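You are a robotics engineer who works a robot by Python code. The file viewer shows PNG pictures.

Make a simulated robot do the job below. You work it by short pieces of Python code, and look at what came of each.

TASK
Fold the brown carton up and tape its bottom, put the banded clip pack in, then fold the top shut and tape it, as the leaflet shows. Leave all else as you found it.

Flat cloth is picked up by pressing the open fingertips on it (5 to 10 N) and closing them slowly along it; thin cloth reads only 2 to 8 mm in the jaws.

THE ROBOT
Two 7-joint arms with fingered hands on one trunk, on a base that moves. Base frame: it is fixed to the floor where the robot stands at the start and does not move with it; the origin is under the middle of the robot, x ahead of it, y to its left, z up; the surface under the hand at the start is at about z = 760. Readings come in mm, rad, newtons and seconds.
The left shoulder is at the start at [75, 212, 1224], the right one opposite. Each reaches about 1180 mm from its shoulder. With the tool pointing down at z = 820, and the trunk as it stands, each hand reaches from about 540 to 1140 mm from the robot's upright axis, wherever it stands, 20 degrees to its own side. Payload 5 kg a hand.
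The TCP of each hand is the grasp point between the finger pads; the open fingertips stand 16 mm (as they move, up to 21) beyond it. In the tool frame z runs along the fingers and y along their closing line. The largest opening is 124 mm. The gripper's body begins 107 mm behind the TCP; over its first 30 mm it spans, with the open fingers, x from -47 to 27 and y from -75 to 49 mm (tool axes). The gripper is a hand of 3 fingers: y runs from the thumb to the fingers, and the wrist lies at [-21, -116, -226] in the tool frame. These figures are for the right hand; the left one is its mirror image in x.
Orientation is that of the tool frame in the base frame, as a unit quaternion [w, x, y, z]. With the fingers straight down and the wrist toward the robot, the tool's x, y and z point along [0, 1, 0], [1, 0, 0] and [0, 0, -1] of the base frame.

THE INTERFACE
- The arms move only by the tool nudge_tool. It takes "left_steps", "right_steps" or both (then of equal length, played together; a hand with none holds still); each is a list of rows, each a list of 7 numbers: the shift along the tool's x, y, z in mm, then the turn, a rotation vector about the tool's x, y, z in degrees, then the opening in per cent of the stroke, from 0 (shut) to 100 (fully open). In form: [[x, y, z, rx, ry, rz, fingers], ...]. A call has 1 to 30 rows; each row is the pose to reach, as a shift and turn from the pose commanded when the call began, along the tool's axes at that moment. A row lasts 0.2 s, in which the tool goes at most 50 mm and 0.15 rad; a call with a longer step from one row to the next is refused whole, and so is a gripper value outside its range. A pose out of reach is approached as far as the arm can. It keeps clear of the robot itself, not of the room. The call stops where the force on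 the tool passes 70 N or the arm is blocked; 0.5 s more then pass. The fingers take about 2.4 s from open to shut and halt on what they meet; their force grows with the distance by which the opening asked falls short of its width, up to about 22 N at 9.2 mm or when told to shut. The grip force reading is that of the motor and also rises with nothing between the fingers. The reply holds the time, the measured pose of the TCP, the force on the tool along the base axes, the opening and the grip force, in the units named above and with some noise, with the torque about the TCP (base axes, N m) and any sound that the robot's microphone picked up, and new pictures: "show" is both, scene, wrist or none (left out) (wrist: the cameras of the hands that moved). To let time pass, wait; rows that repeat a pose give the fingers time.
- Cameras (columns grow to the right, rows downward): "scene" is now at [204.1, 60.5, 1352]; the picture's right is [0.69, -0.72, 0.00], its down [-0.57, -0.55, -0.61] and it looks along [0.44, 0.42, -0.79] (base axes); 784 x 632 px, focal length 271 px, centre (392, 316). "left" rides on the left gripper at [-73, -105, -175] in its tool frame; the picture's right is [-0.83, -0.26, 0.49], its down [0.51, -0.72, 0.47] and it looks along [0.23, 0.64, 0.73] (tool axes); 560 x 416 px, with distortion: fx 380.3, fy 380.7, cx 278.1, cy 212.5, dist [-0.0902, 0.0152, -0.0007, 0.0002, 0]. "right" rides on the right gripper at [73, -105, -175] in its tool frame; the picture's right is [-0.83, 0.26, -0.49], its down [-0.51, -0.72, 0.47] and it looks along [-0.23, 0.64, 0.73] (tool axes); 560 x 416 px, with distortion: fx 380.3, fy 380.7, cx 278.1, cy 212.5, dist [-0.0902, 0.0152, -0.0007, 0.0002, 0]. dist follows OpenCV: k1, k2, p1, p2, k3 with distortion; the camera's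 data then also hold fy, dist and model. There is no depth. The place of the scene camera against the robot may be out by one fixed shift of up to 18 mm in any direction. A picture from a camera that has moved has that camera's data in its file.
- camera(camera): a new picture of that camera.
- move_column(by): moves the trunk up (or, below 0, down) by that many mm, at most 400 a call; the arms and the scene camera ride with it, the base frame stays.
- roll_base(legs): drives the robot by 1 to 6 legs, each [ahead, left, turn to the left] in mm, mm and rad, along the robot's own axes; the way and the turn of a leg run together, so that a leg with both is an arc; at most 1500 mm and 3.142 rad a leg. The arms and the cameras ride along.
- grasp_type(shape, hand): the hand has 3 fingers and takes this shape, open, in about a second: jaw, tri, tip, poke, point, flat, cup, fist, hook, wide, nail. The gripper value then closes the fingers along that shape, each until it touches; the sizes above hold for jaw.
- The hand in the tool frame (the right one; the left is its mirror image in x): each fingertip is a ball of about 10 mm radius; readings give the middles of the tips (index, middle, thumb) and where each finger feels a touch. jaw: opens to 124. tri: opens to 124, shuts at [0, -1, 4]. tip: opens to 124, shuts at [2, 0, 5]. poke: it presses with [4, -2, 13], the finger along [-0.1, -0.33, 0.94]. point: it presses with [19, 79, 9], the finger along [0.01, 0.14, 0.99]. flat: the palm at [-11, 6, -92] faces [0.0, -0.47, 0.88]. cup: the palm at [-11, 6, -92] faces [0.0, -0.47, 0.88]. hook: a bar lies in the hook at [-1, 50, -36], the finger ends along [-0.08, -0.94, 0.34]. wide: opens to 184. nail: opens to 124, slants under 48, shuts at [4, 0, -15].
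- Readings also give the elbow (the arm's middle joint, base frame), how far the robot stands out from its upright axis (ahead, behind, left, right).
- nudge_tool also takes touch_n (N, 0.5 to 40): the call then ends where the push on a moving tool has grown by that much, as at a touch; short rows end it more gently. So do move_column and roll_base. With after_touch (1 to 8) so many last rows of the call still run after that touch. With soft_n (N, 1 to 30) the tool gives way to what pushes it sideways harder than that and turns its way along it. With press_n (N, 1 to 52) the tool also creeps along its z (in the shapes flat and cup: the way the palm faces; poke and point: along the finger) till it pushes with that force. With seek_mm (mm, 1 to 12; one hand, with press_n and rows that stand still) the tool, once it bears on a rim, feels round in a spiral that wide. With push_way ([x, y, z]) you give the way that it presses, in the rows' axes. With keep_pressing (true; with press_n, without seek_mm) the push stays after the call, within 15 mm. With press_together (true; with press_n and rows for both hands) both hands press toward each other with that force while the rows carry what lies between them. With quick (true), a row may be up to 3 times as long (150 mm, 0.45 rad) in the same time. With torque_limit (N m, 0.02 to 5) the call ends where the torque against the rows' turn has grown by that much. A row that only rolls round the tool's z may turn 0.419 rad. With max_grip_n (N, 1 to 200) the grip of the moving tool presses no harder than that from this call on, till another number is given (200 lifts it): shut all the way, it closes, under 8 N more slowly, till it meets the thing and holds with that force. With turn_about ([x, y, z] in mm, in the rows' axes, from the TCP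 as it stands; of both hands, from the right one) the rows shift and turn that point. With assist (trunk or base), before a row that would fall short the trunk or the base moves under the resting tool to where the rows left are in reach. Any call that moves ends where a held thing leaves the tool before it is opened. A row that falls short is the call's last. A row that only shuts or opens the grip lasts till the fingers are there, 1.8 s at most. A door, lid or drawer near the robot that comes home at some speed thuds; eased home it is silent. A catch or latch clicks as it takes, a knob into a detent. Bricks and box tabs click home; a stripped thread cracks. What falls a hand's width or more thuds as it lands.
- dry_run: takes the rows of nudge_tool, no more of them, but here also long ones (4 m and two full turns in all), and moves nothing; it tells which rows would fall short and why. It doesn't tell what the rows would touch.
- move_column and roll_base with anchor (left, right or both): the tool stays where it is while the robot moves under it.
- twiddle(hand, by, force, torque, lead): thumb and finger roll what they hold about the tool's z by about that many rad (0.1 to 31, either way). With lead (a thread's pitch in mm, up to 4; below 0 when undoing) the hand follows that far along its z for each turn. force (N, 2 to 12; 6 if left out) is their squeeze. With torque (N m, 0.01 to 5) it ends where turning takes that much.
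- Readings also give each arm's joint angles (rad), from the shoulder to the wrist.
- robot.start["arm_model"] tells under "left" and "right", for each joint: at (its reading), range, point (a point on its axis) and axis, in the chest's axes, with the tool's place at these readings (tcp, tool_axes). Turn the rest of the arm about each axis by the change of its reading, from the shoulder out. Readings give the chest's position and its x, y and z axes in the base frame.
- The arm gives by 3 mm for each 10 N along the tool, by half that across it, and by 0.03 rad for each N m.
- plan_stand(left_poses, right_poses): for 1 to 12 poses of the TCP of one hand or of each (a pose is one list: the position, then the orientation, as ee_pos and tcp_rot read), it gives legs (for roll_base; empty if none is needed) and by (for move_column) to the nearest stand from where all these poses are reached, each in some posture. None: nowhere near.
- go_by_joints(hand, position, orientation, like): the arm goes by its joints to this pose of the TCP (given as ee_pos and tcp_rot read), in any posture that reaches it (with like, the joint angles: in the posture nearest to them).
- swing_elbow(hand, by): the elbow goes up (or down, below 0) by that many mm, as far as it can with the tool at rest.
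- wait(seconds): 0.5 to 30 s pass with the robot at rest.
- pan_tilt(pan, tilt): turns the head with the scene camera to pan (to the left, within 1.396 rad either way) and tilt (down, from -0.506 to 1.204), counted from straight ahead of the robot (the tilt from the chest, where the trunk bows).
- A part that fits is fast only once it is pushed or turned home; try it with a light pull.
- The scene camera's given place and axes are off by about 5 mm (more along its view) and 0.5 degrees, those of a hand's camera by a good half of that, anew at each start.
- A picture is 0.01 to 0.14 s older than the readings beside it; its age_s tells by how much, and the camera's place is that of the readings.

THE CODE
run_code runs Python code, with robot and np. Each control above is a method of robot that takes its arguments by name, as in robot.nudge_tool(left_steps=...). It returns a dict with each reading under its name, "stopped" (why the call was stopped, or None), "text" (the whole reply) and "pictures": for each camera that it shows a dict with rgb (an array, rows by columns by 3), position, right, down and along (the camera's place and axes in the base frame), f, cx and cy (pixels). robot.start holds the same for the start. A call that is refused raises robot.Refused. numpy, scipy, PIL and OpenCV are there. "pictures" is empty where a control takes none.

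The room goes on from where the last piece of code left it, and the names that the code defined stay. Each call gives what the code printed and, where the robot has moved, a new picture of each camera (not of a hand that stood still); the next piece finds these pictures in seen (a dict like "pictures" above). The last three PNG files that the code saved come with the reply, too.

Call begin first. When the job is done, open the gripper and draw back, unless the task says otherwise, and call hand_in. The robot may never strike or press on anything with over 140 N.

Request:
begin()

```text
The code runs in /workdir/runs/start0.
time: 0.0
left_ee_pos: [461.8, 596.3, 944.3]
left_tcp_rot: [-0.001, 0.707, 0.707, 0.0]
left_contact_force: [0.0, -0.3, -0.3]
left_wrist_torque: [-0.02, -0.02, 0.0]
left_width: 123.4
left_grip_force: 0.1
left_shape: jaw
left_fingertips: [[-9.6, 70.7, 4.5], [15.8, 71.4, 5.4], [-0.3, -72.2, 2.3]]
left_joint angles: [-0.141, 0.93, 0.932, 2.178, 1.192, -1.349, 0.065]
left_elbow: [-63.8, 609.1, 1001.0]
right_ee_pos: [693.3, 13.7, 882.1]
right_tcp_rot: [0.0, 0.707, 0.707, 0.0]
right_contact_force: [0.7, 0.8, 0.3]
right_wrist_torque: [-0.01, 0.0, 0.0]
right_width: 123.4
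right_grip_force: 0.1
right_shape: jaw
right_fingertips: [[9.7, 71.9, 4.2], [-15.4, 71.6, 4.9], [-0.1, -72.4, 1.5]]
right_joint angles: [0.979, 0.066, -0.527, 2.007, -0.024, -1.836, 0.524]
right_elbow: [328.8, -226.7, 816.8]
trunk travel left (down, up): [-419.0, 144.0]
robot x, y, heading: [4.5, -1.2, -0.001]
stands out: [789.0, 264.0, 708.0, 309.0]
chest position: [58.4, -1.3, 1234.2]
chest axes: [[0.8802, 0.0, -0.4746], [0.0, 1.0, 0.0], [0.4746, 0.0, 0.8802]]
head pan, tilt: [0.763, 0.916]
at 0 s; pictures: scene, right, left
```

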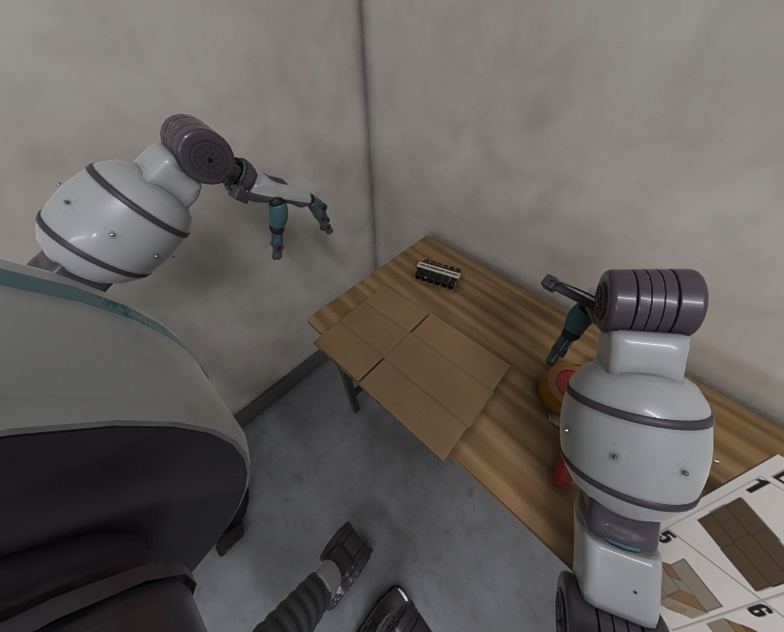

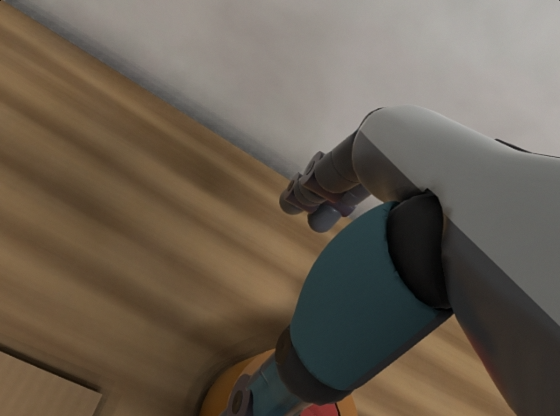

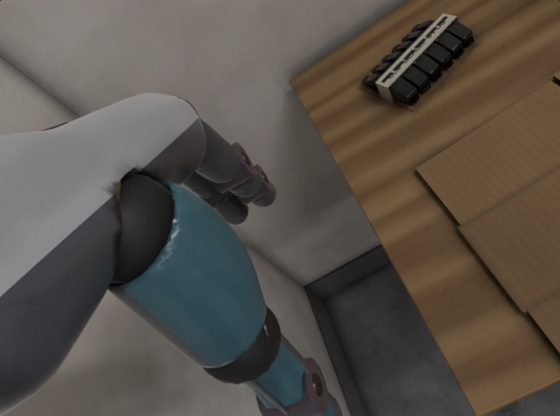

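```python
import numpy as np, json
from PIL import Image
print(robot.start.keys())
print(robot.start['arm_model'])
def save(p,name,scale=1,crop=None):
    im=Image.fromarray(np.array(p['rgb']).astype(np.uint8))
    if crop: im=im.crop(crop)
    if scale!=1: im=im.resize((int(im.width*scale),int(im.height*scale)),Image.LANCZOS)
    im.save(name)
r=robot.pan_tilt(pan=-0.7,tilt=0.7)
print(r['text'])
save(r['pictures']['scene'],'a.png',2)
print({k:v for k,v in r['pictures']['scene'].items() if k!='rgb'})
```

```text
dict_keys(['stopped', 'text', 'time', 'left_ee_pos', 'left_tcp_rot', 'left_contact_force', 'left_wrist_torque', 'left_width', 'left_grip_force', 'left_shape', 'left_fingertips', 'left_joint angles', 'left_elbow', 'right_ee_pos', 'right_tcp_rot', 'right_contact_force', 'right_wrist_torque', 'right_width', 'right_grip_force', 'right_shape', 'right_fingertips', 'right_joint angles', 'right_elbow', 'trunk travel left (down, up)', 'robot x, y, heading', 'stands out', 'chest position', 'chest axes', 'head pan, tilt', 'pictures', 'arm_model'])
{'left': {'at': [-0.1412, 0.92991, 0.93288, 2.17852, 1.19171, -1.34879, 0.0651], 'range': [[-1.15192, 2.96706], [-0.40143, 2.56563], [-2.56563, 2.56563], [0.03491, 2.51327], [-2.86234, 2.86234], [-2.00713, 2.00713], [-3.00197, 3.00197]], 'point': [[20.0, 128.0, 0.0], [20.0, 211.7, 0.0], [7.9, 326.8, -85.0], [4.2, 612.4, -263.3], [101.3, 637.0, -157.4], [283.5, 617.9, 80.6], [333.4, 617.9, 57.6]], 'axis': [[0.0, -1.0, 0.0], [0.99, 0.0, -0.1407], [0.0842, -0.8015, 0.592], [0.7281, -0.3561, -0.5857], [-0.6065, 0.0634, -0.7926], [-0.0273, -0.9979, -0.059], [-0.9087, 0.0002, 0.4174]], 'slides': [False, False, False, False, False, False, False], 'tcp': [492.4, 596.5, -63.0], 'tool_axes': [[0.0001, 1.0, -0.0001], [0.8803, -0.0001, 0.4745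], [0.4745, -0.0001, -0.8803]]}, 'right': {'at': [0.97983, 0.06667, -0.52744, 2.008, -0.02461, -1.83626, 0.52447], 'range': [[-1.15192, 2.96706], [-0.40143, 2.56563], [-2.56563, 2.56563], [0.03491, 2.51327], [-2.86234, 2.86234], [-2.00713, 2.00713], [-3.00197, 3.00197]], 'point': [[20.0, -127.9, 0.0], [20.0, -211.7, 0.0], [138.9, -221.3, -79.8], [434.7, -225.6, -240.9], [485.0, -151.8, -125.6], [518.2, -6.7, 135.2], [568.2, -6.7, 112.3]], 'axis': [[0.0, -1.0, 0.0], [-0.5572, 0.0, -0.8304], [0.8286, -0.0666, -0.5559], [0.2326, -0.8622, 0.45], [0.1106, 0.4832, 0.8685], [0.2088, -0.8657, 0.455], [0.9086, -0.0003, -0.4176]], 'slides': [False, False, False, False, False, False, False], 'tcp': [727.1, 14.5, -8.4], 'tool_axes': [[0.0003, 1.0, -0.0001], [0.8803, -0.0002, 0.4743], [0.4743, -0.0002, -0.8803]]}}
time: 2.0
left_ee_pos: [461.8, 596.3, 944.3]
left_tcp_rot: [-0.001, 0.707, 0.707, 0.0]
left_contact_force: [-0.2, 0.0, 0.3]
left_wrist_torque: [0.0, 0.02, 0.03]
left_width: 123.4
left_grip_force: 0.0
left_shape: jaw
left_fingertips: [[-9.6, 70.7, 4.5], [15.8, 71.4, 5.4], [-0.3, -72.2, 2.3]]
left_joint angles: [-0.141, 0.93, 0.932, 2.178, 1.192, -1.349, 0.065]
left_elbow: [-63.8, 609.1, 1001.0]
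right_ee_pos: [693.3, 13.8, 882.1]
right_tcp_rot: [0.0, 0.707, 0.707, 0.0]
right_contact_force: [-0.4, -0.7, -0.2]
right_wrist_torque: [0.01, 0.0, -0.02]
right_width: 123.4
right_grip_force: 0.0
right_shape: jaw
right_fingertips: [[9.7, 71.9, 4.2], [-15.4, 71.6, 4.9], [-0.1, -72.4, 1.5]]
right_joint angles: [0.979, 0.066, -0.527, 2.007, -0.024, -1.836, 0.524]
right_elbow: [328.8, -226.7, 816.8]
trunk travel left (down, up): [-419.0, 144.0]
robot x, y, heading: [4.5, -1.2, -0.001]
stands out: [789.0, 264.0, 708.0, 309.0]
chest position: [58.4, -1.3, 1234.2]
chest axes: [[0.8802, 0.0, -0.4746], [0.0, 1.0, 0.0], [0.4746, 0.0, 0.8802]]
head pan, tilt: [-0.698, 0.698]
{'position': array([ 218.4,  -65.3, 1372.8]), 'right': array([-0.6428, -0.766 ,  0.    ]), 'down': array([-0.4927,  0.4134, -0.7657]), 'along': array([ 0.5866, -0.4922, -0.6431]), 'f': 270.8, 'cx': 392.0, 'cy': 316.0, 'age_s': 0.039}
at 2 s; pictures: scene, a.png
```

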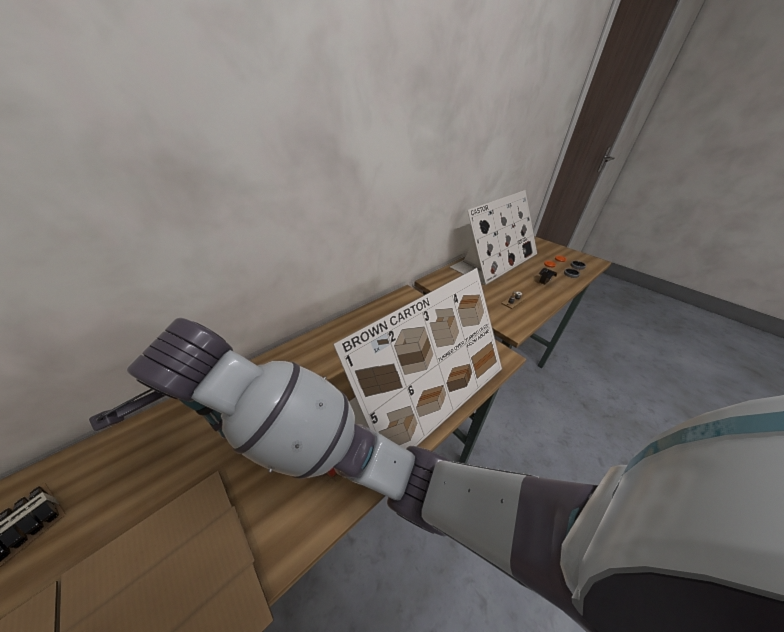

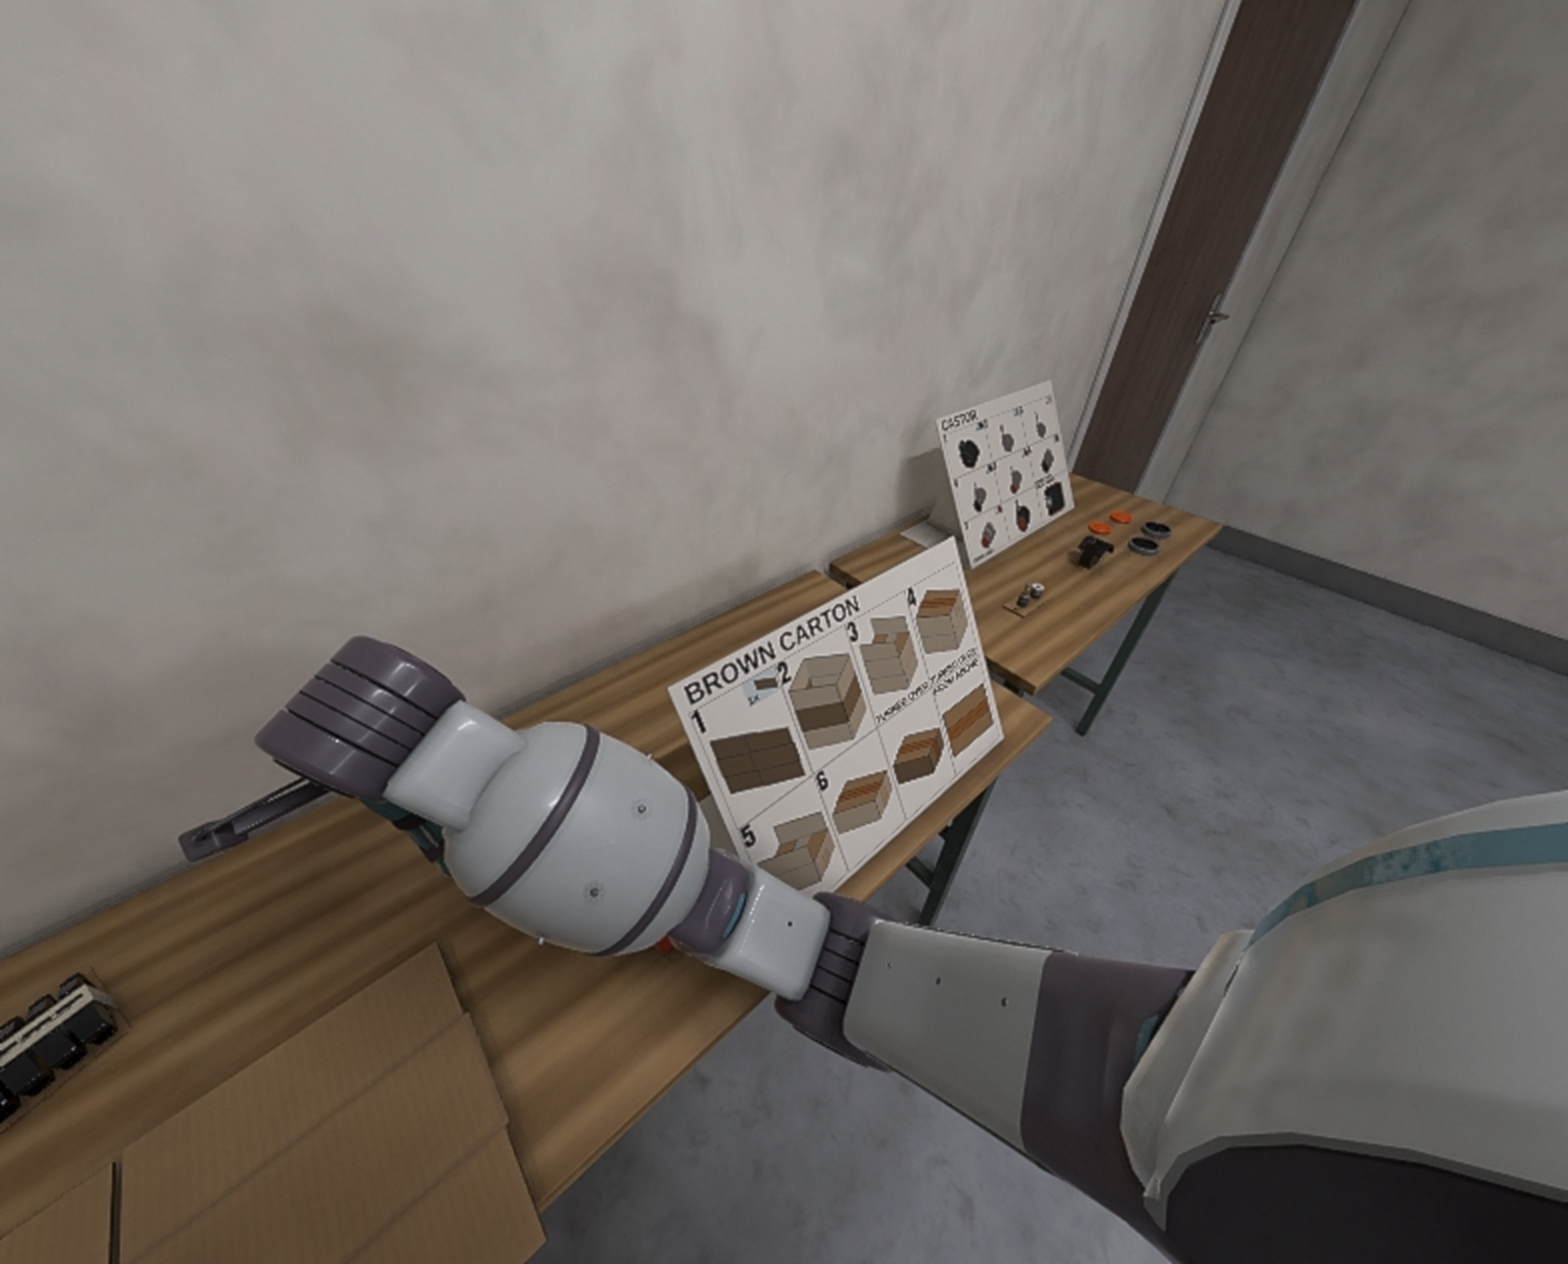

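```python
import time, cv2
from scipy.spatial.transform import Rotation as Rot, Slerp
np.set_printoptions(precision=2,suppress=True,linewidth=160)
S={'last':r}
def q2R(q): return Rot.from_quat([q[1],q[2],q[3],q[0]]).as_matrix()
def R2q(R):
    q=Rot.from_matrix(R).as_quat(); return [float(q[3]),float(q[0]),float(q[1]),float(q[2])]
def upd(r):
    S['last']=r
    for k,p in r.get('pictures',{}).items(): S['pic_'+k]=p
    return r
def pose(h):
    r=S['last']; return np.array(r[h+'_ee_pos'],float), q2R(r[h+'_tcp_rot'])
def Rzy(z,y):
    z=np.array(z,float); z/=np.linalg.norm(z); y=np.array(y,float); y=y-z*(y@z); y/=np.linalg.norm(y)
    return np.column_stack([np.cross(y,z),y,z])
def rot(ax,deg):
    ax=np.array(ax,float); return Rot.from_rotvec(ax/np.linalg.norm(ax)*np.radians(deg)).as_matrix()
X=np.array([1.,0,0]);Y=np.array([0,1.,0]);Z=np.array([0,0,1.])
DOWN=Rzy([0,0,-1],[1,0,0])
CMD={h:pose(h) for h in('left','right')}
GR={'left':100,'right':100}
def brief(r,hs=('left','right')):
    print('t',r['time'],'stopped:',r['stopped'])
    for h in hs:
        R=q2R(r[h+'_tcp_rot'])
        print(' ',h,'p',r[h+'_ee_pos'],'z',R[:,2],'y',R[:,1],'F',r[h+'_contact_force'],'T',r[h+'_wrist_torque'],'w',r[h+'_width'],'g',r[h+'_grip_force'])
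    known=('time','left_ee_pos','left_tcp','left_contact','left_wrist','left_width','left_grip','left_shape','left_fingertips','left_joint','left_elbow','right_ee_pos','right_tcp','right_contact','right_wrist','right_width','right_grip','right_shape','right_fingertips','right_joint','right_elbow','trunk travel','robot x','stands out','chest ','head pan')
    for l in r['text'].split('\n'):
        if not l.startswith(known): print('   |',l)
def interp(p0,R0,g0,wps,step=30,astep=6):
    out=[]
    for w in wps:
        p1=p0 if w[0] is None else np.array(w[0],float); R1=R0 if w[1] is None else w[1]; g1=g0 if len(w)<3 or w[2] is None else w[2]
        rv=Rot.from_matrix(R0.T@R1).as_rotvec()
        n=max(1,int(np.ceil(np.linalg.norm(p1-p0)/step)),int(np.ceil(np.degrees(np.linalg.norm(rv))/astep)))
        if len(w)>3: n=max(n,w[3])
        for i in range(1,n+1):
            t=i/n; out.append((p0+(p1-p0)*t,R0@Rot.from_rotvec(rv*t).as_matrix(),g0+(g1-g0)*t))
        p0,R0,g0=p1,R1,g1
    return out
def torows(h,poses):
    p0,R0=CMD[h]
    return [[float(v) for v in list(R0.T@(p-p0))+list(np.degrees(Rot.from_matrix(R0.T@R).as_rotvec()))+[g]] for p,R,g in poses]
def sync(h=None):
    for k in ([h] if h else ['left','right']): CMD[k]=pose(k)
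def play(L=None,Rr=None,show='none',quiet=False,**kw):
    seqs={h:s for h,s in(('left',L),('right',Rr)) if s}
    n=max(len(s) for s in seqs.values())
    for h in seqs: seqs[h]=list(seqs[h])+[seqs[h][-1]]*(n-len(seqs[h]))
    for i in range(0,n,30):
        a={h+'_steps':torows(h,s[i:i+30]) for h,s in seqs.items()}
        if show!='none' and i+30>=n: a['show']=show
        r=upd(robot.nudge_tool(**a,**kw))
        bad=False
        for h,s in seqs.items():
            e=s[i:i+30][-1]; GR[h]=e[2]
            pm,Rm=pose(h)
            err=np.linalg.norm(pm-e[0]); ae=np.degrees(Rot.from_matrix(Rm.T@e[1]).magnitude())
            F=np.linalg.norm(r[h+'_contact_force'])
            if r['stopped'] or 'press_n' in kw or 'soft_n' in kw or err>15 or ae>6 or F<1.6 and (err>2.5 or ae>1.2):
                CMD[h]=(pm,Rm)
                if err>4 or ae>2: print('   off target',h,pm-e[0],round(ae,1))
                if err>15 or ae>6: bad=True
            else: CMD[h]=(e[0].copy(),e[1].copy())
        if r['stopped'] or bad: break
    if not quiet or r['stopped']: brief(r,list(seqs))
    return r
def mv(h,*wps,step=30,astep=6,**kw):
    s=interp(*CMD[h],GR[h],wps,step,astep)
    return play(**{('L' if h=='left' else 'Rr'):s},**kw)
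def dry(h,*wps):
    p0,R0=CMD[h]; ps=[]
    for w in wps:
        ps.append((np.array(w[0],float),w[1],GR[h]))
    r=robot.dry_run(**{h+'_steps':torows(h,ps)})
    print(r['text']); return r
def cam(c):
    r=robot.camera(camera=c); p=r['pictures'][c]; S['pic_'+c]=p; return p
def Kd(p):
    return np.array([[p['f'],0,p['cx']],[0,p.get('fy',p['f']),p['cy']],[0,0,1.]]), np.array(p.get('dist',[0,0,0,0,0]),float)
def ray(p,u,v):
    K,d=Kd(p); x,y=cv2.undistortPoints(np.array([[[u,v]]],float),K,d)[0,0]
    w=np.array(p['right'])*x+np.array(p['down'])*y+np.array(p['along']); return np.array(p['position'],float),w/np.linalg.norm(w)
def onz(p,u,v,z=760):
    o,d=ray(p,u,v); return o+d*(z-o[2])/d[2]
def onplane(p,u,v,p0,n):
    o,d=ray(p,u,v); return o+d*((np.array(p0)-o)@np.array(n))/(d@np.array(n))
def proj(p,P):
    K,d=Kd(p); P=np.atleast_2d(np.array(P,float))-np.array(p['position'])
    C=P@np.column_stack([p['right'],p['down'],p['along']])
    return cv2.projectPoints(C,np.zeros(3),np.zeros(3),K,d)[0].reshape(-1,2)
def tri(*obs):
    A=np.zeros((3,3));b=np.zeros(3);rs=[ray(*o) for o in obs]
    for o,d in rs: M=np.eye(3)-np.outer(d,d);A+=M;b+=M@o
    P=np.linalg.solve(A,b); return P,[round(float(np.linalg.norm(np.cross(P-o,d))),1) for o,d in rs]
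P0=robot.start['pictures']
s0=P0['scene']
for n,uv in dict(tFL=(307,320),tBL=(429,235),tF=(572,567),tB=(783,427),c1=(314,343),c2=(385,287),c3=(509,367),c4=(445,460),slotF=(360,382),slotF2=(383,359),slotB=(428,315),slotB2=(412,332),pack=(438,276),tape=(556,390),handle=(562,485)).items(): print(n,onz(s0,*uv))
print({k:v for k,v in P0['left'].items() if k!='rgb'})
r=mv('right',([660,-60,1080],None),show='both')
r=upd(robot.pan_tilt(pan=0,tilt=0.9))
save(r['pictures']['scene'],'a.png',2)
```

```text
tFL [362.7  531.91 760.  ]
tBL [887.73 530.06 760.  ]
tF [ 364.13 -187.42  760.  ]
tB [ 886.18 -421.42  760.  ]
c1 [331.68 458.19 760.  ]
c2 [597.31 464.79 760.  ]
c3 [615.    63.33 760.  ]
c4 [347.2   53.72 760.  ]
slotF [341.55 294.36 760.  ]
slotF2 [420.95 298.01 760.  ]
slotB [603.65 304.33 760.  ]
slotB2 [530.42 299.07 760.  ]
pack [744.41 378.59 760.  ]
tape [636.7  -42.96 760.  ]
handle [ 464.1  -129.19  760.  ]
{'position': array([ 355.8,  525.1, 1120.7]), 'right': array([-0.26, -0.83, -0.49]), 'down': array([-0.72,  0.51, -0.47]), 'along': array([ 0.64,  0.23, -0.73]), 'f': 380.3, 'cx': 278.1, 'cy': 212.5, 'fy': 380.7, 'dist': array([-0.09,  0.02, -0.  ,  0.  ,  0.  ]), 'model': 'radial', 'age_s': 0.039}
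t 4.0 stopped: None
  right p [658.7, -59.4, 1080.2] z [ 0.  0. -1.] y [ 1. -0.  0.] F [0.1, -0.1, 0.1] T [-0.03, 0.02, 0.03] w 123.8 g 0.0
   | right joints allow a turn about the tool's z of: [1.745, -4.189]
at 5 s; pictures: scene, right, a.png
```

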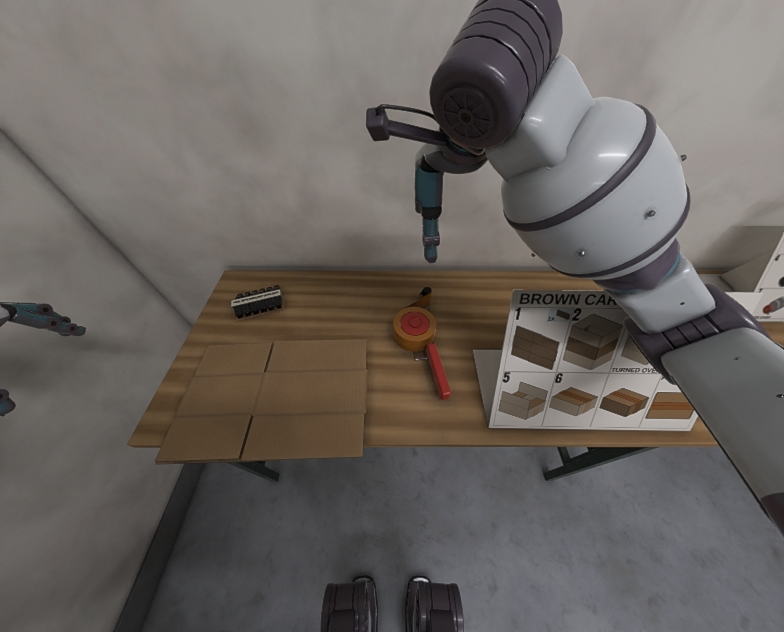

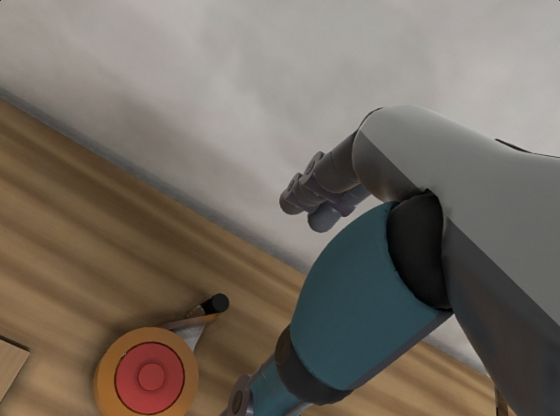

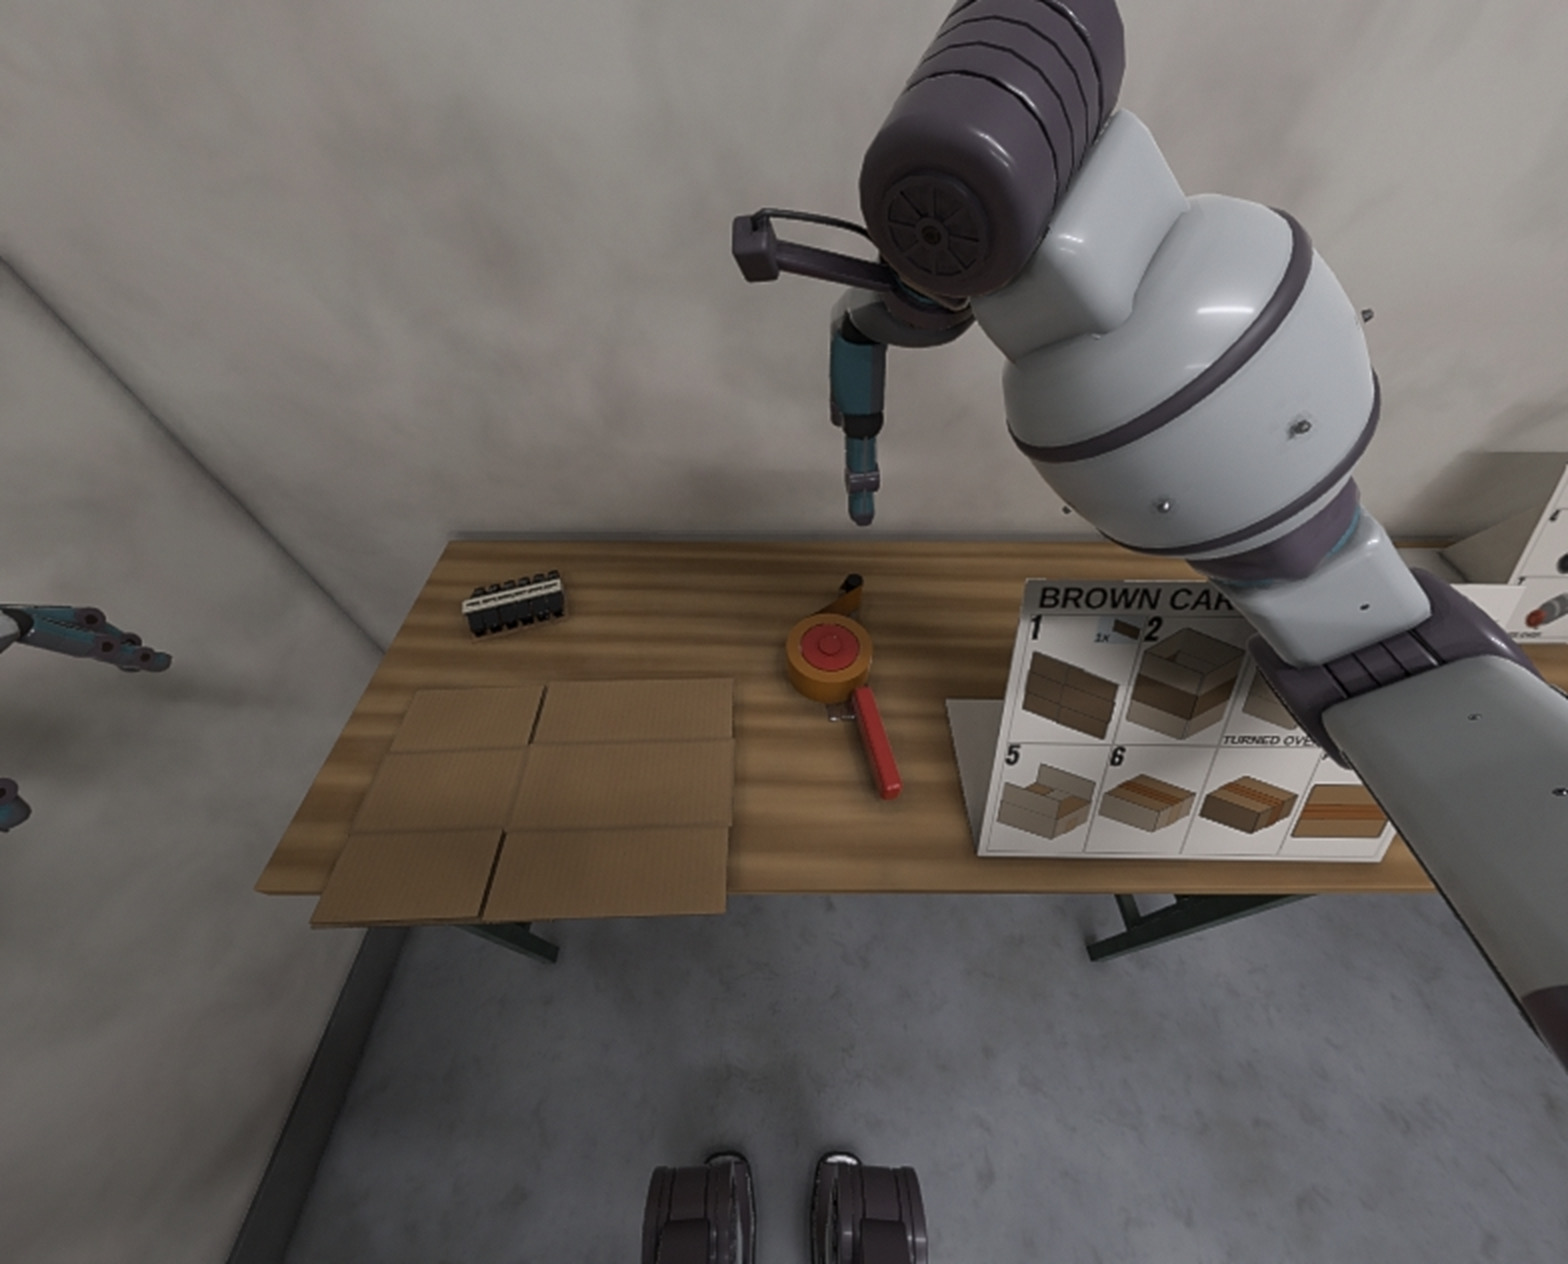

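```python
s1=S['pic_scene']
print({k:v for k,v in s1.items() if k!='rgb'})
print('leaflet bottom',onz(s1,489,428),onz(s1,691,430))
print('table',onz(s1,128,445),onz(s1,224,271),onz(s1,600,446))
print('wall floor',onz(s0,236,431,0),onz(s0,325,361,0), onz(s1,140,620,0), onz(s1,200,470,0))
print('feet',onz(s1,365,577,0),onz(s1,418,577,0))
print('legs',onz(s1,277,480,0),onz(s1,546,480,0))
r=upd(robot.roll_base(legs=[[-300,-100,0]])); sync(); print(r['text'])
```

```text
{'position': array([ 229.2,   -0.1, 1354.3]), 'right': array([-0., -1.,  0.]), 'down': array([-0.78,  0.  , -0.62]), 'along': array([ 0.62, -0.  , -0.78]), 'f': 270.8, 'cx': 392.0, 'cy': 316.0, 'age_s': 0.027}
leaflet bottom [ 398.52 -204.73  760.  ] [ 394.28 -627.94  760.  ]
table [365.69 536.46 760.  ] [885.27 541.2  760.  ] [ 363.33 -422.06  760.  ]
wall floor [-54.63 837.06   0.  ] [467.01 828.25   0.  ] [ -7.33 851.05   0.  ] [438.2  844.33   0.  ]
feet [97.35 97.67  0.  ] [ 97.25 -94.08   0.  ]
legs [400.1  495.66   0.  ] [ 399.52 -664.15    0.  ]
time: 8.1
left_ee_pos: [164.1, 496.1, 944.2]
left_tcp_rot: [0.001, 0.708, 0.706, 0.0]
left_contact_force: [1.3, 0.2, 0.2]
left_wrist_torque: [-0.01, 0.02, 0.02]
left_width: 123.4
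left_grip_force: 0.1
left_shape: jaw
left_fingertips: [[-9.6, 70.7, 4.5], [15.8, 71.4, 5.4], [-0.3, -72.2, 2.3]]
left_joint angles: [-0.141, 0.929, 0.93, 2.178, 1.19, -1.347, 0.065]
left_elbow: [-360.6, 509.7, 1002.6]
right_ee_pos: [361.6, -160.3, 1080.5]
right_tcp_rot: [0.0, 0.708, 0.706, 0.0]
right_contact_force: [0.1, 0.4, 0.7]
right_wrist_torque: [-0.03, 0.0, 0.02]
right_width: 123.8
right_grip_force: 0.0
right_shape: jaw
right_fingertips: [[9.7, 71.9, 4.2], [-15.4, 71.6, 4.9], [-0.1, -72.4, 1.5]]
right_joint angles: [1.552, 0.508, -0.778, 2.169, 0.724, -2.014, 1.044]
right_elbow: [162.7, -521.6, 1037.1]
trunk travel left (down, up): [-420.0, 143.0]
robot x, y, heading: [-298.1, -99.7, -0.002]
stands out: [756.0, 263.0, 708.0, 514.0]
chest position: [-241.0, -98.5, 1234.6]
chest axes: [[0.8806, -0.003, -0.4739], [0.0033, 1.0, -0.0002], [0.4739, -0.0014, 0.8806]]
head pan, tilt: [0.0, 0.901]
at 8 s; pictures: scene, right, left
```

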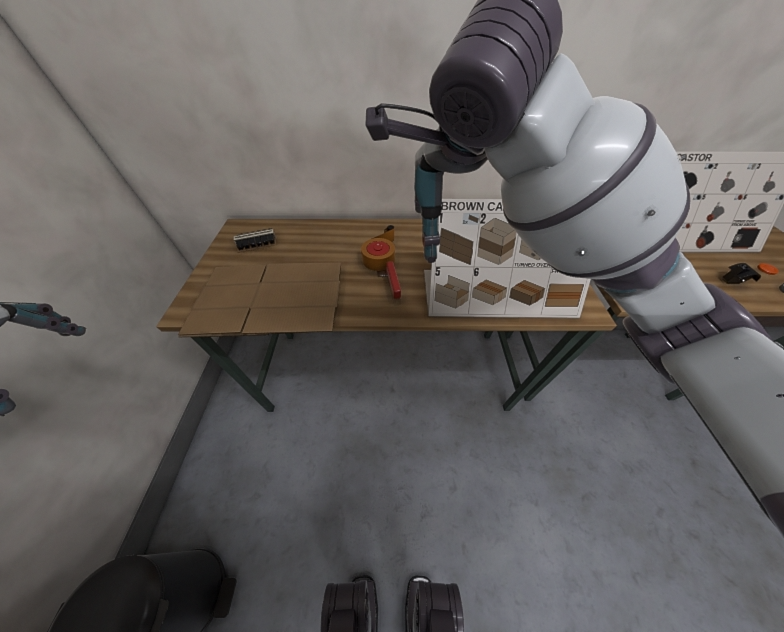

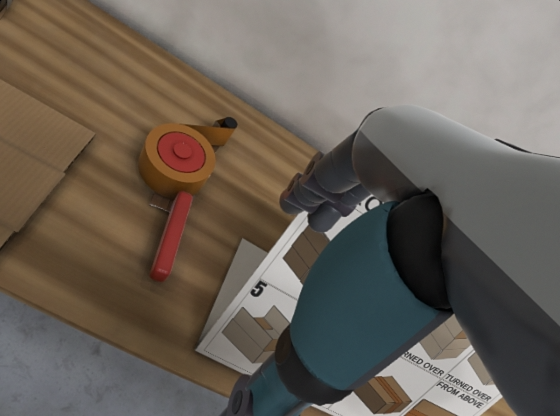

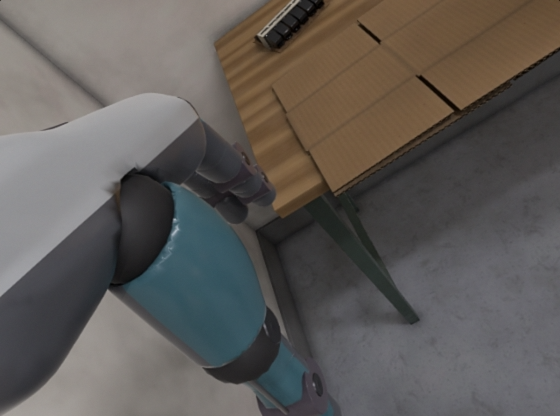

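```python
s2=S['pic_scene']
print('leaflet top-left',tri((s1,512,289),(s2,437,199)))
print('bin',onz(s2,235,580,0),onz(s2,226,620,0))
CAMT={'right':(np.array([73,-105,-175.]),np.array([-0.83,0.26,-0.49]),np.array([-0.51,-0.72,0.47]),np.array([-0.23,0.64,0.73])),
      'left':(np.array([-73,-105,-175.]),np.array([-0.83,-0.26,0.49]),np.array([0.51,-0.72,0.47]),np.array([0.23,0.64,0.73]))}
R1=rot(Y,-25)@DOWN
print(R1)
r=mv('right',([300,-300,1080],None),([290,-430,960],R1),show='wrist')
save(S['pic_right'],'a.png',2)
```

```text
leaflet top-left (array([ 558.9 , -210.16, 1014.99]), [1.5, 1.5])
bin [-207.6   465.61    0.  ] [-304.86  461.38    0.  ]
[[ 0.    0.91  0.42]
 [ 1.    0.    0.  ]
 [ 0.    0.42 -0.91]]
t 11.0 stopped: None
  right p [289.5, -429.9, 960.1] z [ 0.43 -0.   -0.91] y [0.91 0.   0.43] F [-0.5, -0.7, 0.4] T [-0.02, -0.03, 0.01] w 123.8 g 0.1
   | right joints allow a turn about the tool's z of: [0.0, -0.698]
at 11 s; pictures: scene, right, a.png
```

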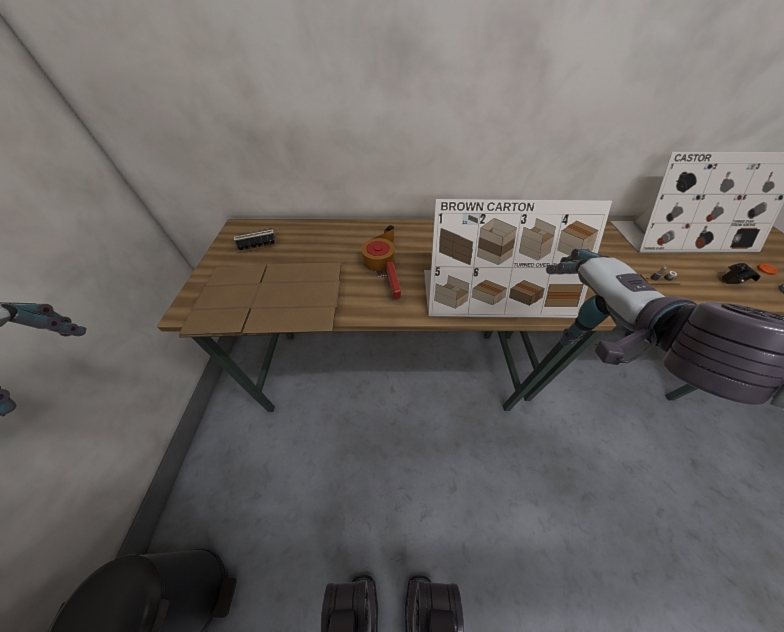

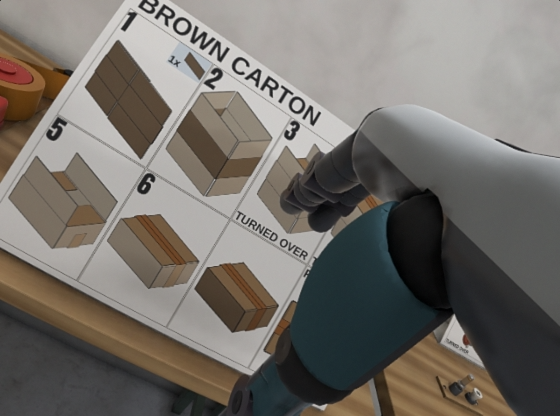

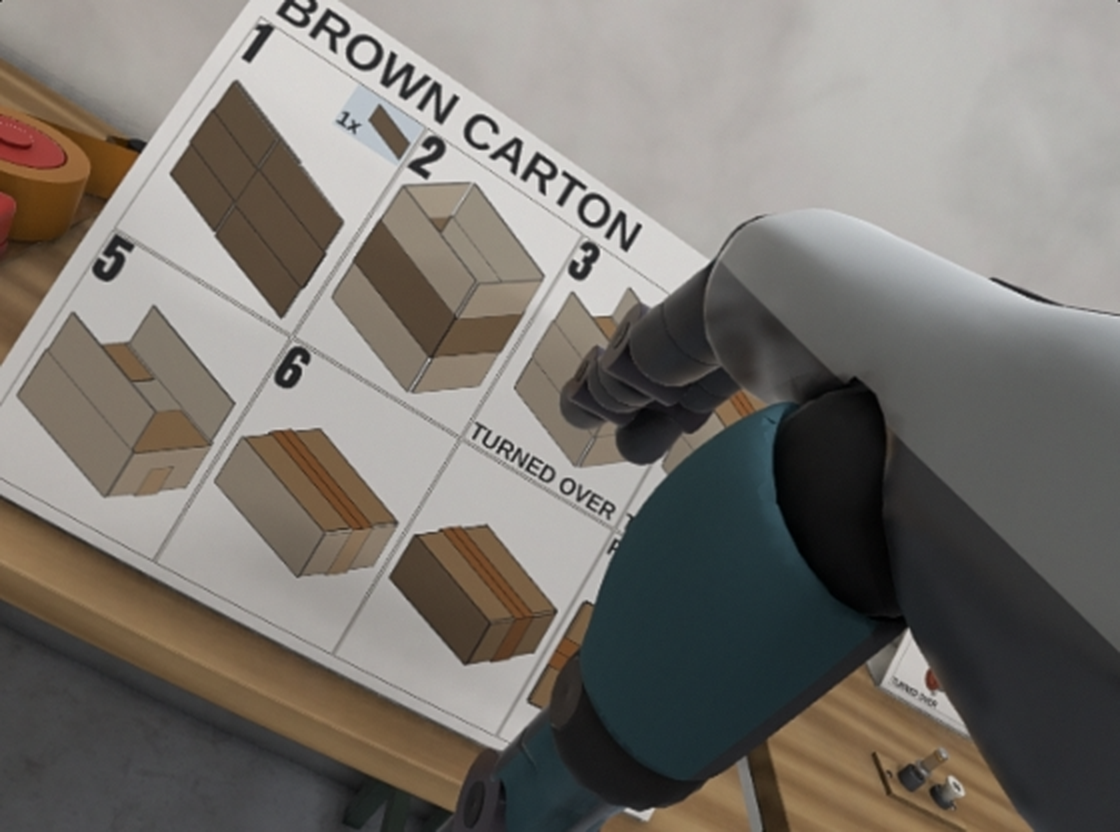

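```python
def rectify(p,O,U,V,w,h,sc=2):
    a,b=np.meshgrid(np.arange(0,w,1/sc),np.arange(0,h,1/sc))
    P=np.array(O)+a.reshape(-1,1)*np.array(U)+b.reshape(-1,1)*np.array(V)
    K,d=Kd(p); C=(P-np.array(p['position']))@np.column_stack([p['right'],p['down'],p['along']])
    x=C[:,0]/C[:,2]; y=C[:,1]/C[:,2]; r2=x*x+y*y; k=1+d[0]*r2+d[1]*r2*r2
    u=K[0,0]*x*k+K[0,2]; v=K[1,1]*y*k+K[1,2]
    u[(C[:,2]<10)|((r2>1.6)&(d[0]!=0))]=-10
    return cv2.remap(np.array(p['rgb']).astype(np.uint8),u.reshape(a.shape).astype(np.float32),v.reshape(a.shape).astype(np.float32),cv2.INTER_CUBIC)
O=np.array([559,-200,1015.]);V=np.array([398,-200,760.])-O;V/=np.linalg.norm(V)
pa=S['pic_right']
Image.fromarray(rectify(pa,O,-Y,V,440,310,3)).save('a.png')
r=mv('right',([330,-630,980],R1),show='wrist')
pb=S['pic_right']
Image.fromarray(rectify(pb,O,-Y,V,440,310,3)).save('b.png')
```

```text
t 13.0 stopped: None
  right p [328.6, -628.6, 979.3] z [ 0.42 -0.   -0.91] y [ 0.91 -0.    0.42] F [-0.1, -0.4, 0.8] T [0.02, 0.03, 0.0] w 123.8 g 0.1
   | right joints allow a turn about the tool's z of: [2.269, -5.411]
at 13 s; pictures: scene, right, a.png, b.png
```

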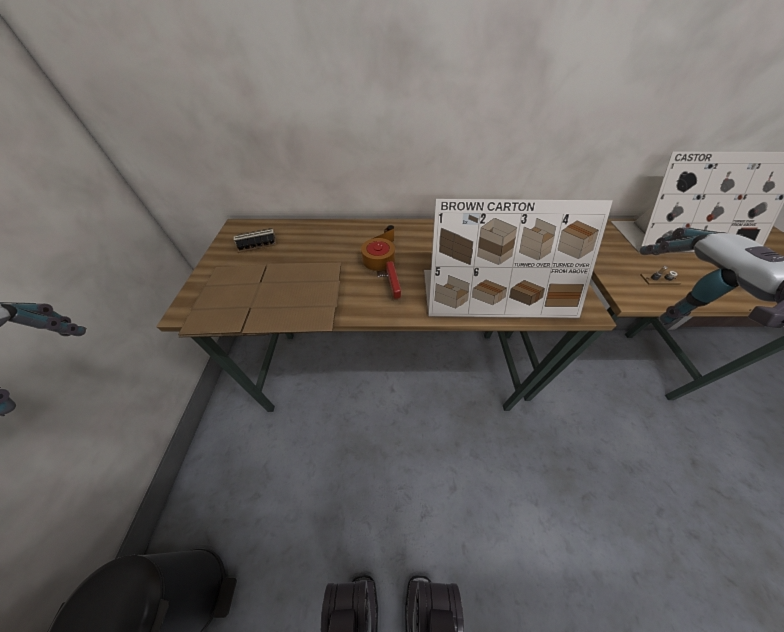

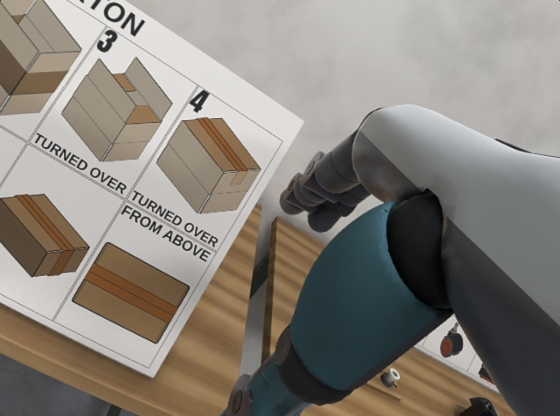

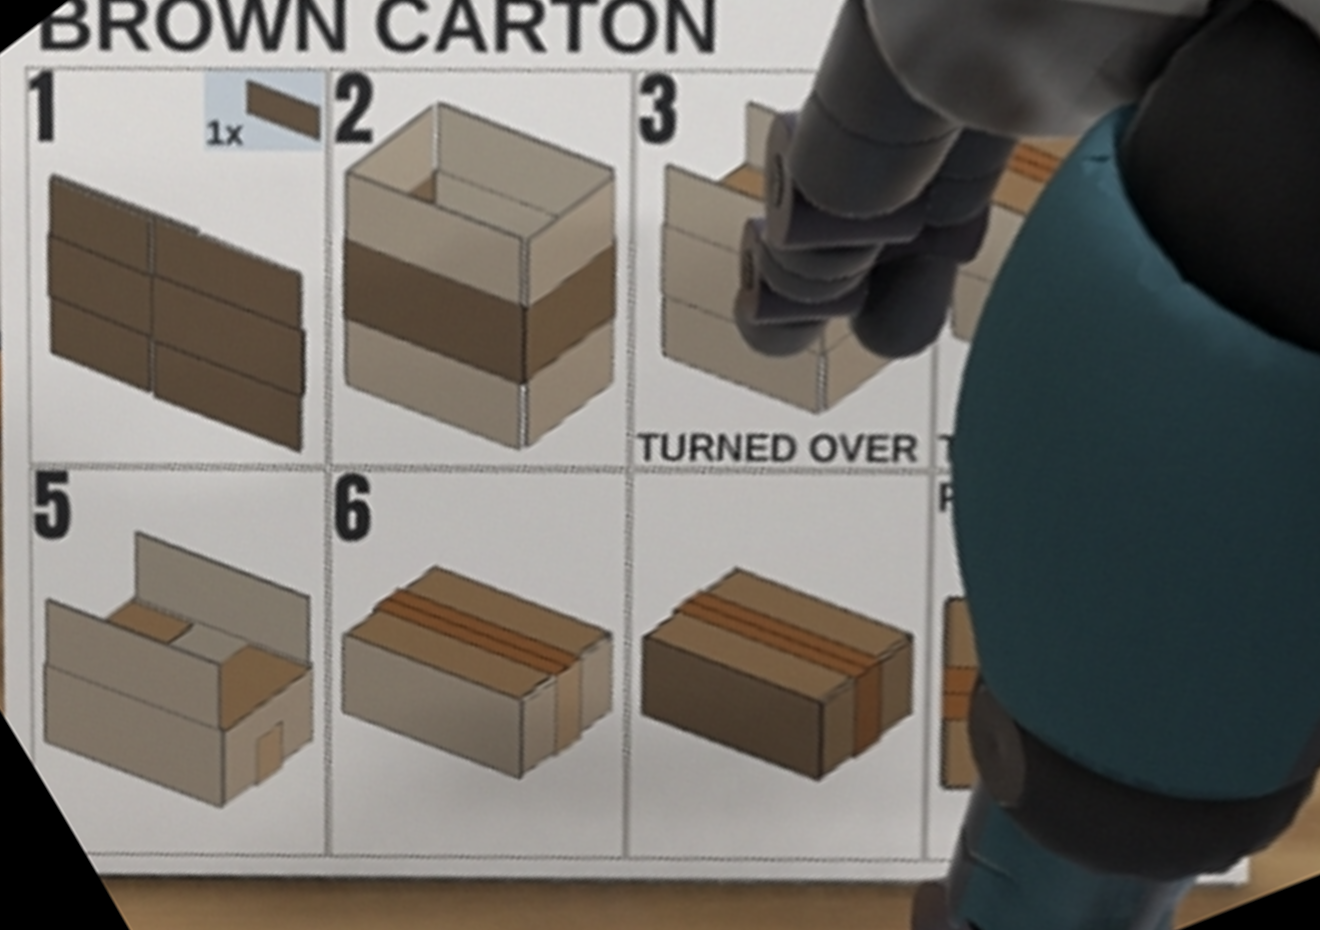

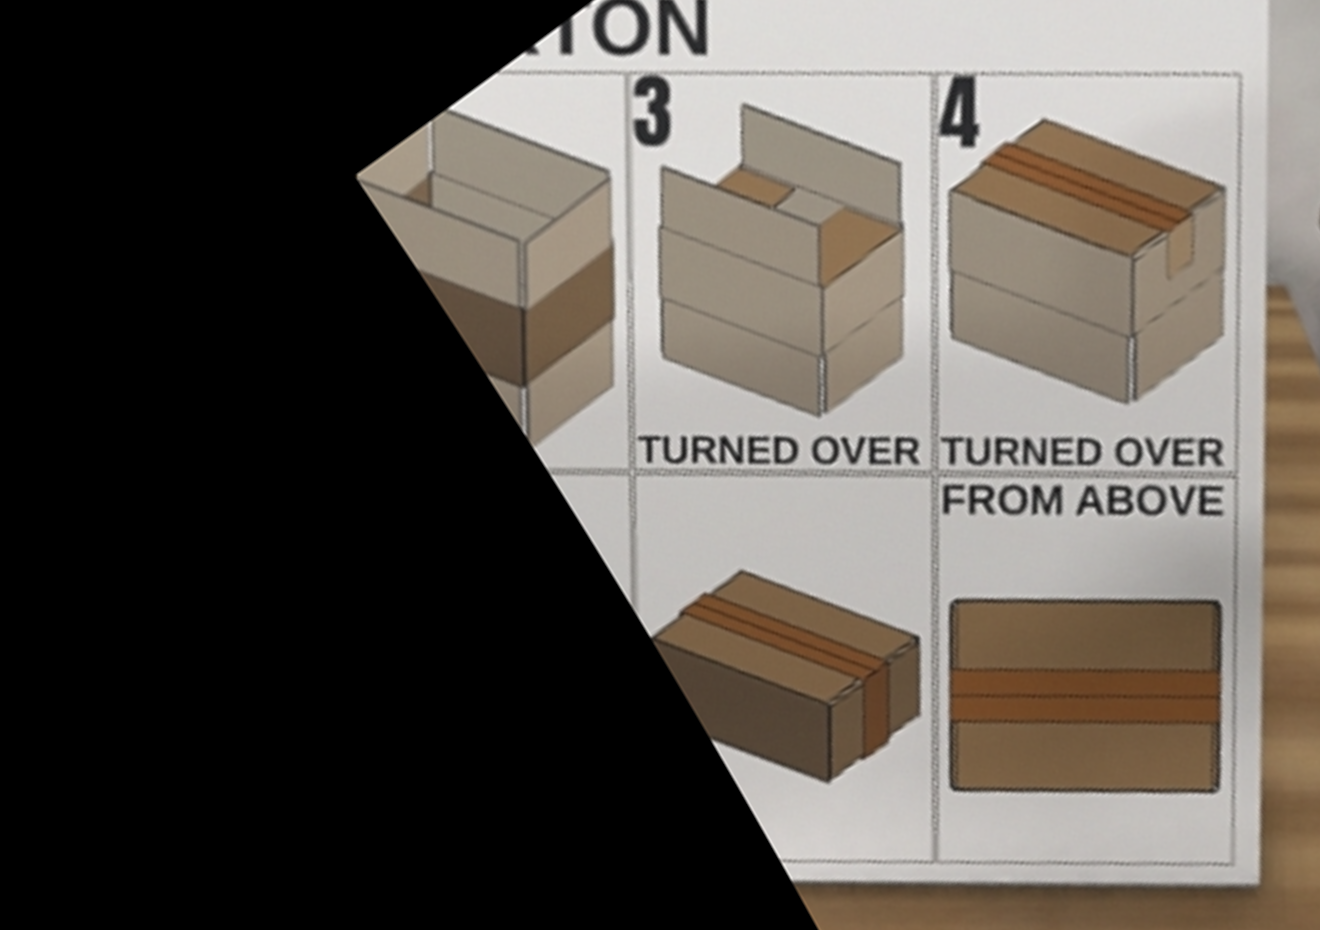

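```python
AM=robot.start['arm_model']
def chest():
    r=S['last']; return np.array(r['chest position'],float), np.array(r['chest axes'],float).T
def fk(h,q,full=False,ch=None):
    m=AM[h]; R=np.eye(3); t=np.zeros(3); pts=[]; axs=[]
    for i in range(7):
        a=np.array(m['axis'][i]); a=a/np.linalg.norm(a); p=np.array(m['point'][i])
        pts.append(R@p+t); axs.append(R@a)
        Ri=Rot.from_rotvec(a*(q[i]-m['at'][i])).as_matrix()
        t=R@(p-Ri@p)+t; R=R@Ri
    P=R@np.array(m['tcp'])+t; RT=R@np.array(m['tool_axes']).T
    c,C=ch or chest()
    if full: return c+C@P,C@RT,np.array([c+C@p for p in pts]),np.array([C@a for a in axs])
    return c+C@P,C@RT
for h in('left','right'):
    P,R,pts,_=fk(h,S['last'][h+'_joint angles'],True); print(P,pose(h)[0],pts[3],S['last'][h+'_elbow'])
r=mv('right',([250,-500,1080],R1),([300,-250,1080],DOWN))
r=upd(robot.roll_base(legs=[[200,100,0]])); sync(); brief(r); print(r['robot x, y, heading'])
r=mv('right',([520,-110,1060],DOWN),([520,-110,920],DOWN),show='wrist')
save(S['pic_right'],'a.png',2)
```

```text
[163.58 496.42 944.53] [164.3 495.5 945. ] [-361.53  513.98 1000.14] [-358.3, 511.3, 1003.1]
[ 327.47 -627.23  979.2 ] [ 328.6 -628.6  979.3] [-259.73 -782.2  1304.6 ] [-257.5, -783.2, 1304.8]
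   off target right [ -44.1 -260.2   -7.9] 25.0
t 14.8 stopped: None
  right p [255.9, -510.2, 1072.1] z [ 0.42 -0.   -0.91] y [ 0.91 -0.    0.42] F [0.4, 0.2, 1.1] T [-0.02, 0.01, 0.02] w 123.8 g 0.1
   | right hand out of reach, approached as far as the arm can: row 7 (row 7: joint 4 at its end (1 is at the shoulder); short by 14.0 mm and 0.0 rad)
   | right joints allow a turn about the tool's z of: [0.0, -4.887]
t 17.1 stopped: None
  left p [366.6, 597.6, 945.9] z [ 0. -0. -1.] y [ 1.   -0.01  0.  ] F [1.0, 0.3, -0.1] T [-0.04, -0.01, 0.01] w 123.4 g 0.1
  right p [456.0, -408.6, 1072.1] z [ 0.42 -0.   -0.91] y [ 0.91 -0.    0.42] F [0.4, 0.2, 0.3] T [-0.01, 0.01, 0.02] w 123.8 g 0.0
[-96.9, 3.6, -0.001]
   off target right [ -60.7 -289.4  151.3] 24.0
t 17.7 stopped: None
  right p [459.3, -399.4, 1071.3] z [ 0.41 -0.   -0.91] y [ 0.91 -0.    0.41] F [-0.2, 0.1, 0.0] T [0.0, 0.03, 0.0] w 123.8 g 0.1
   | right hand out of reach, approached as far as the arm can: row 1 (row 1: joint 4 at its end (1 is at the shoulder); short by 19.0 mm and 0.017 rad)
   | right joints allow a turn about the tool's z of: [0.0, -4.887]
at 18 s; pictures: scene, right, left, a.png
```

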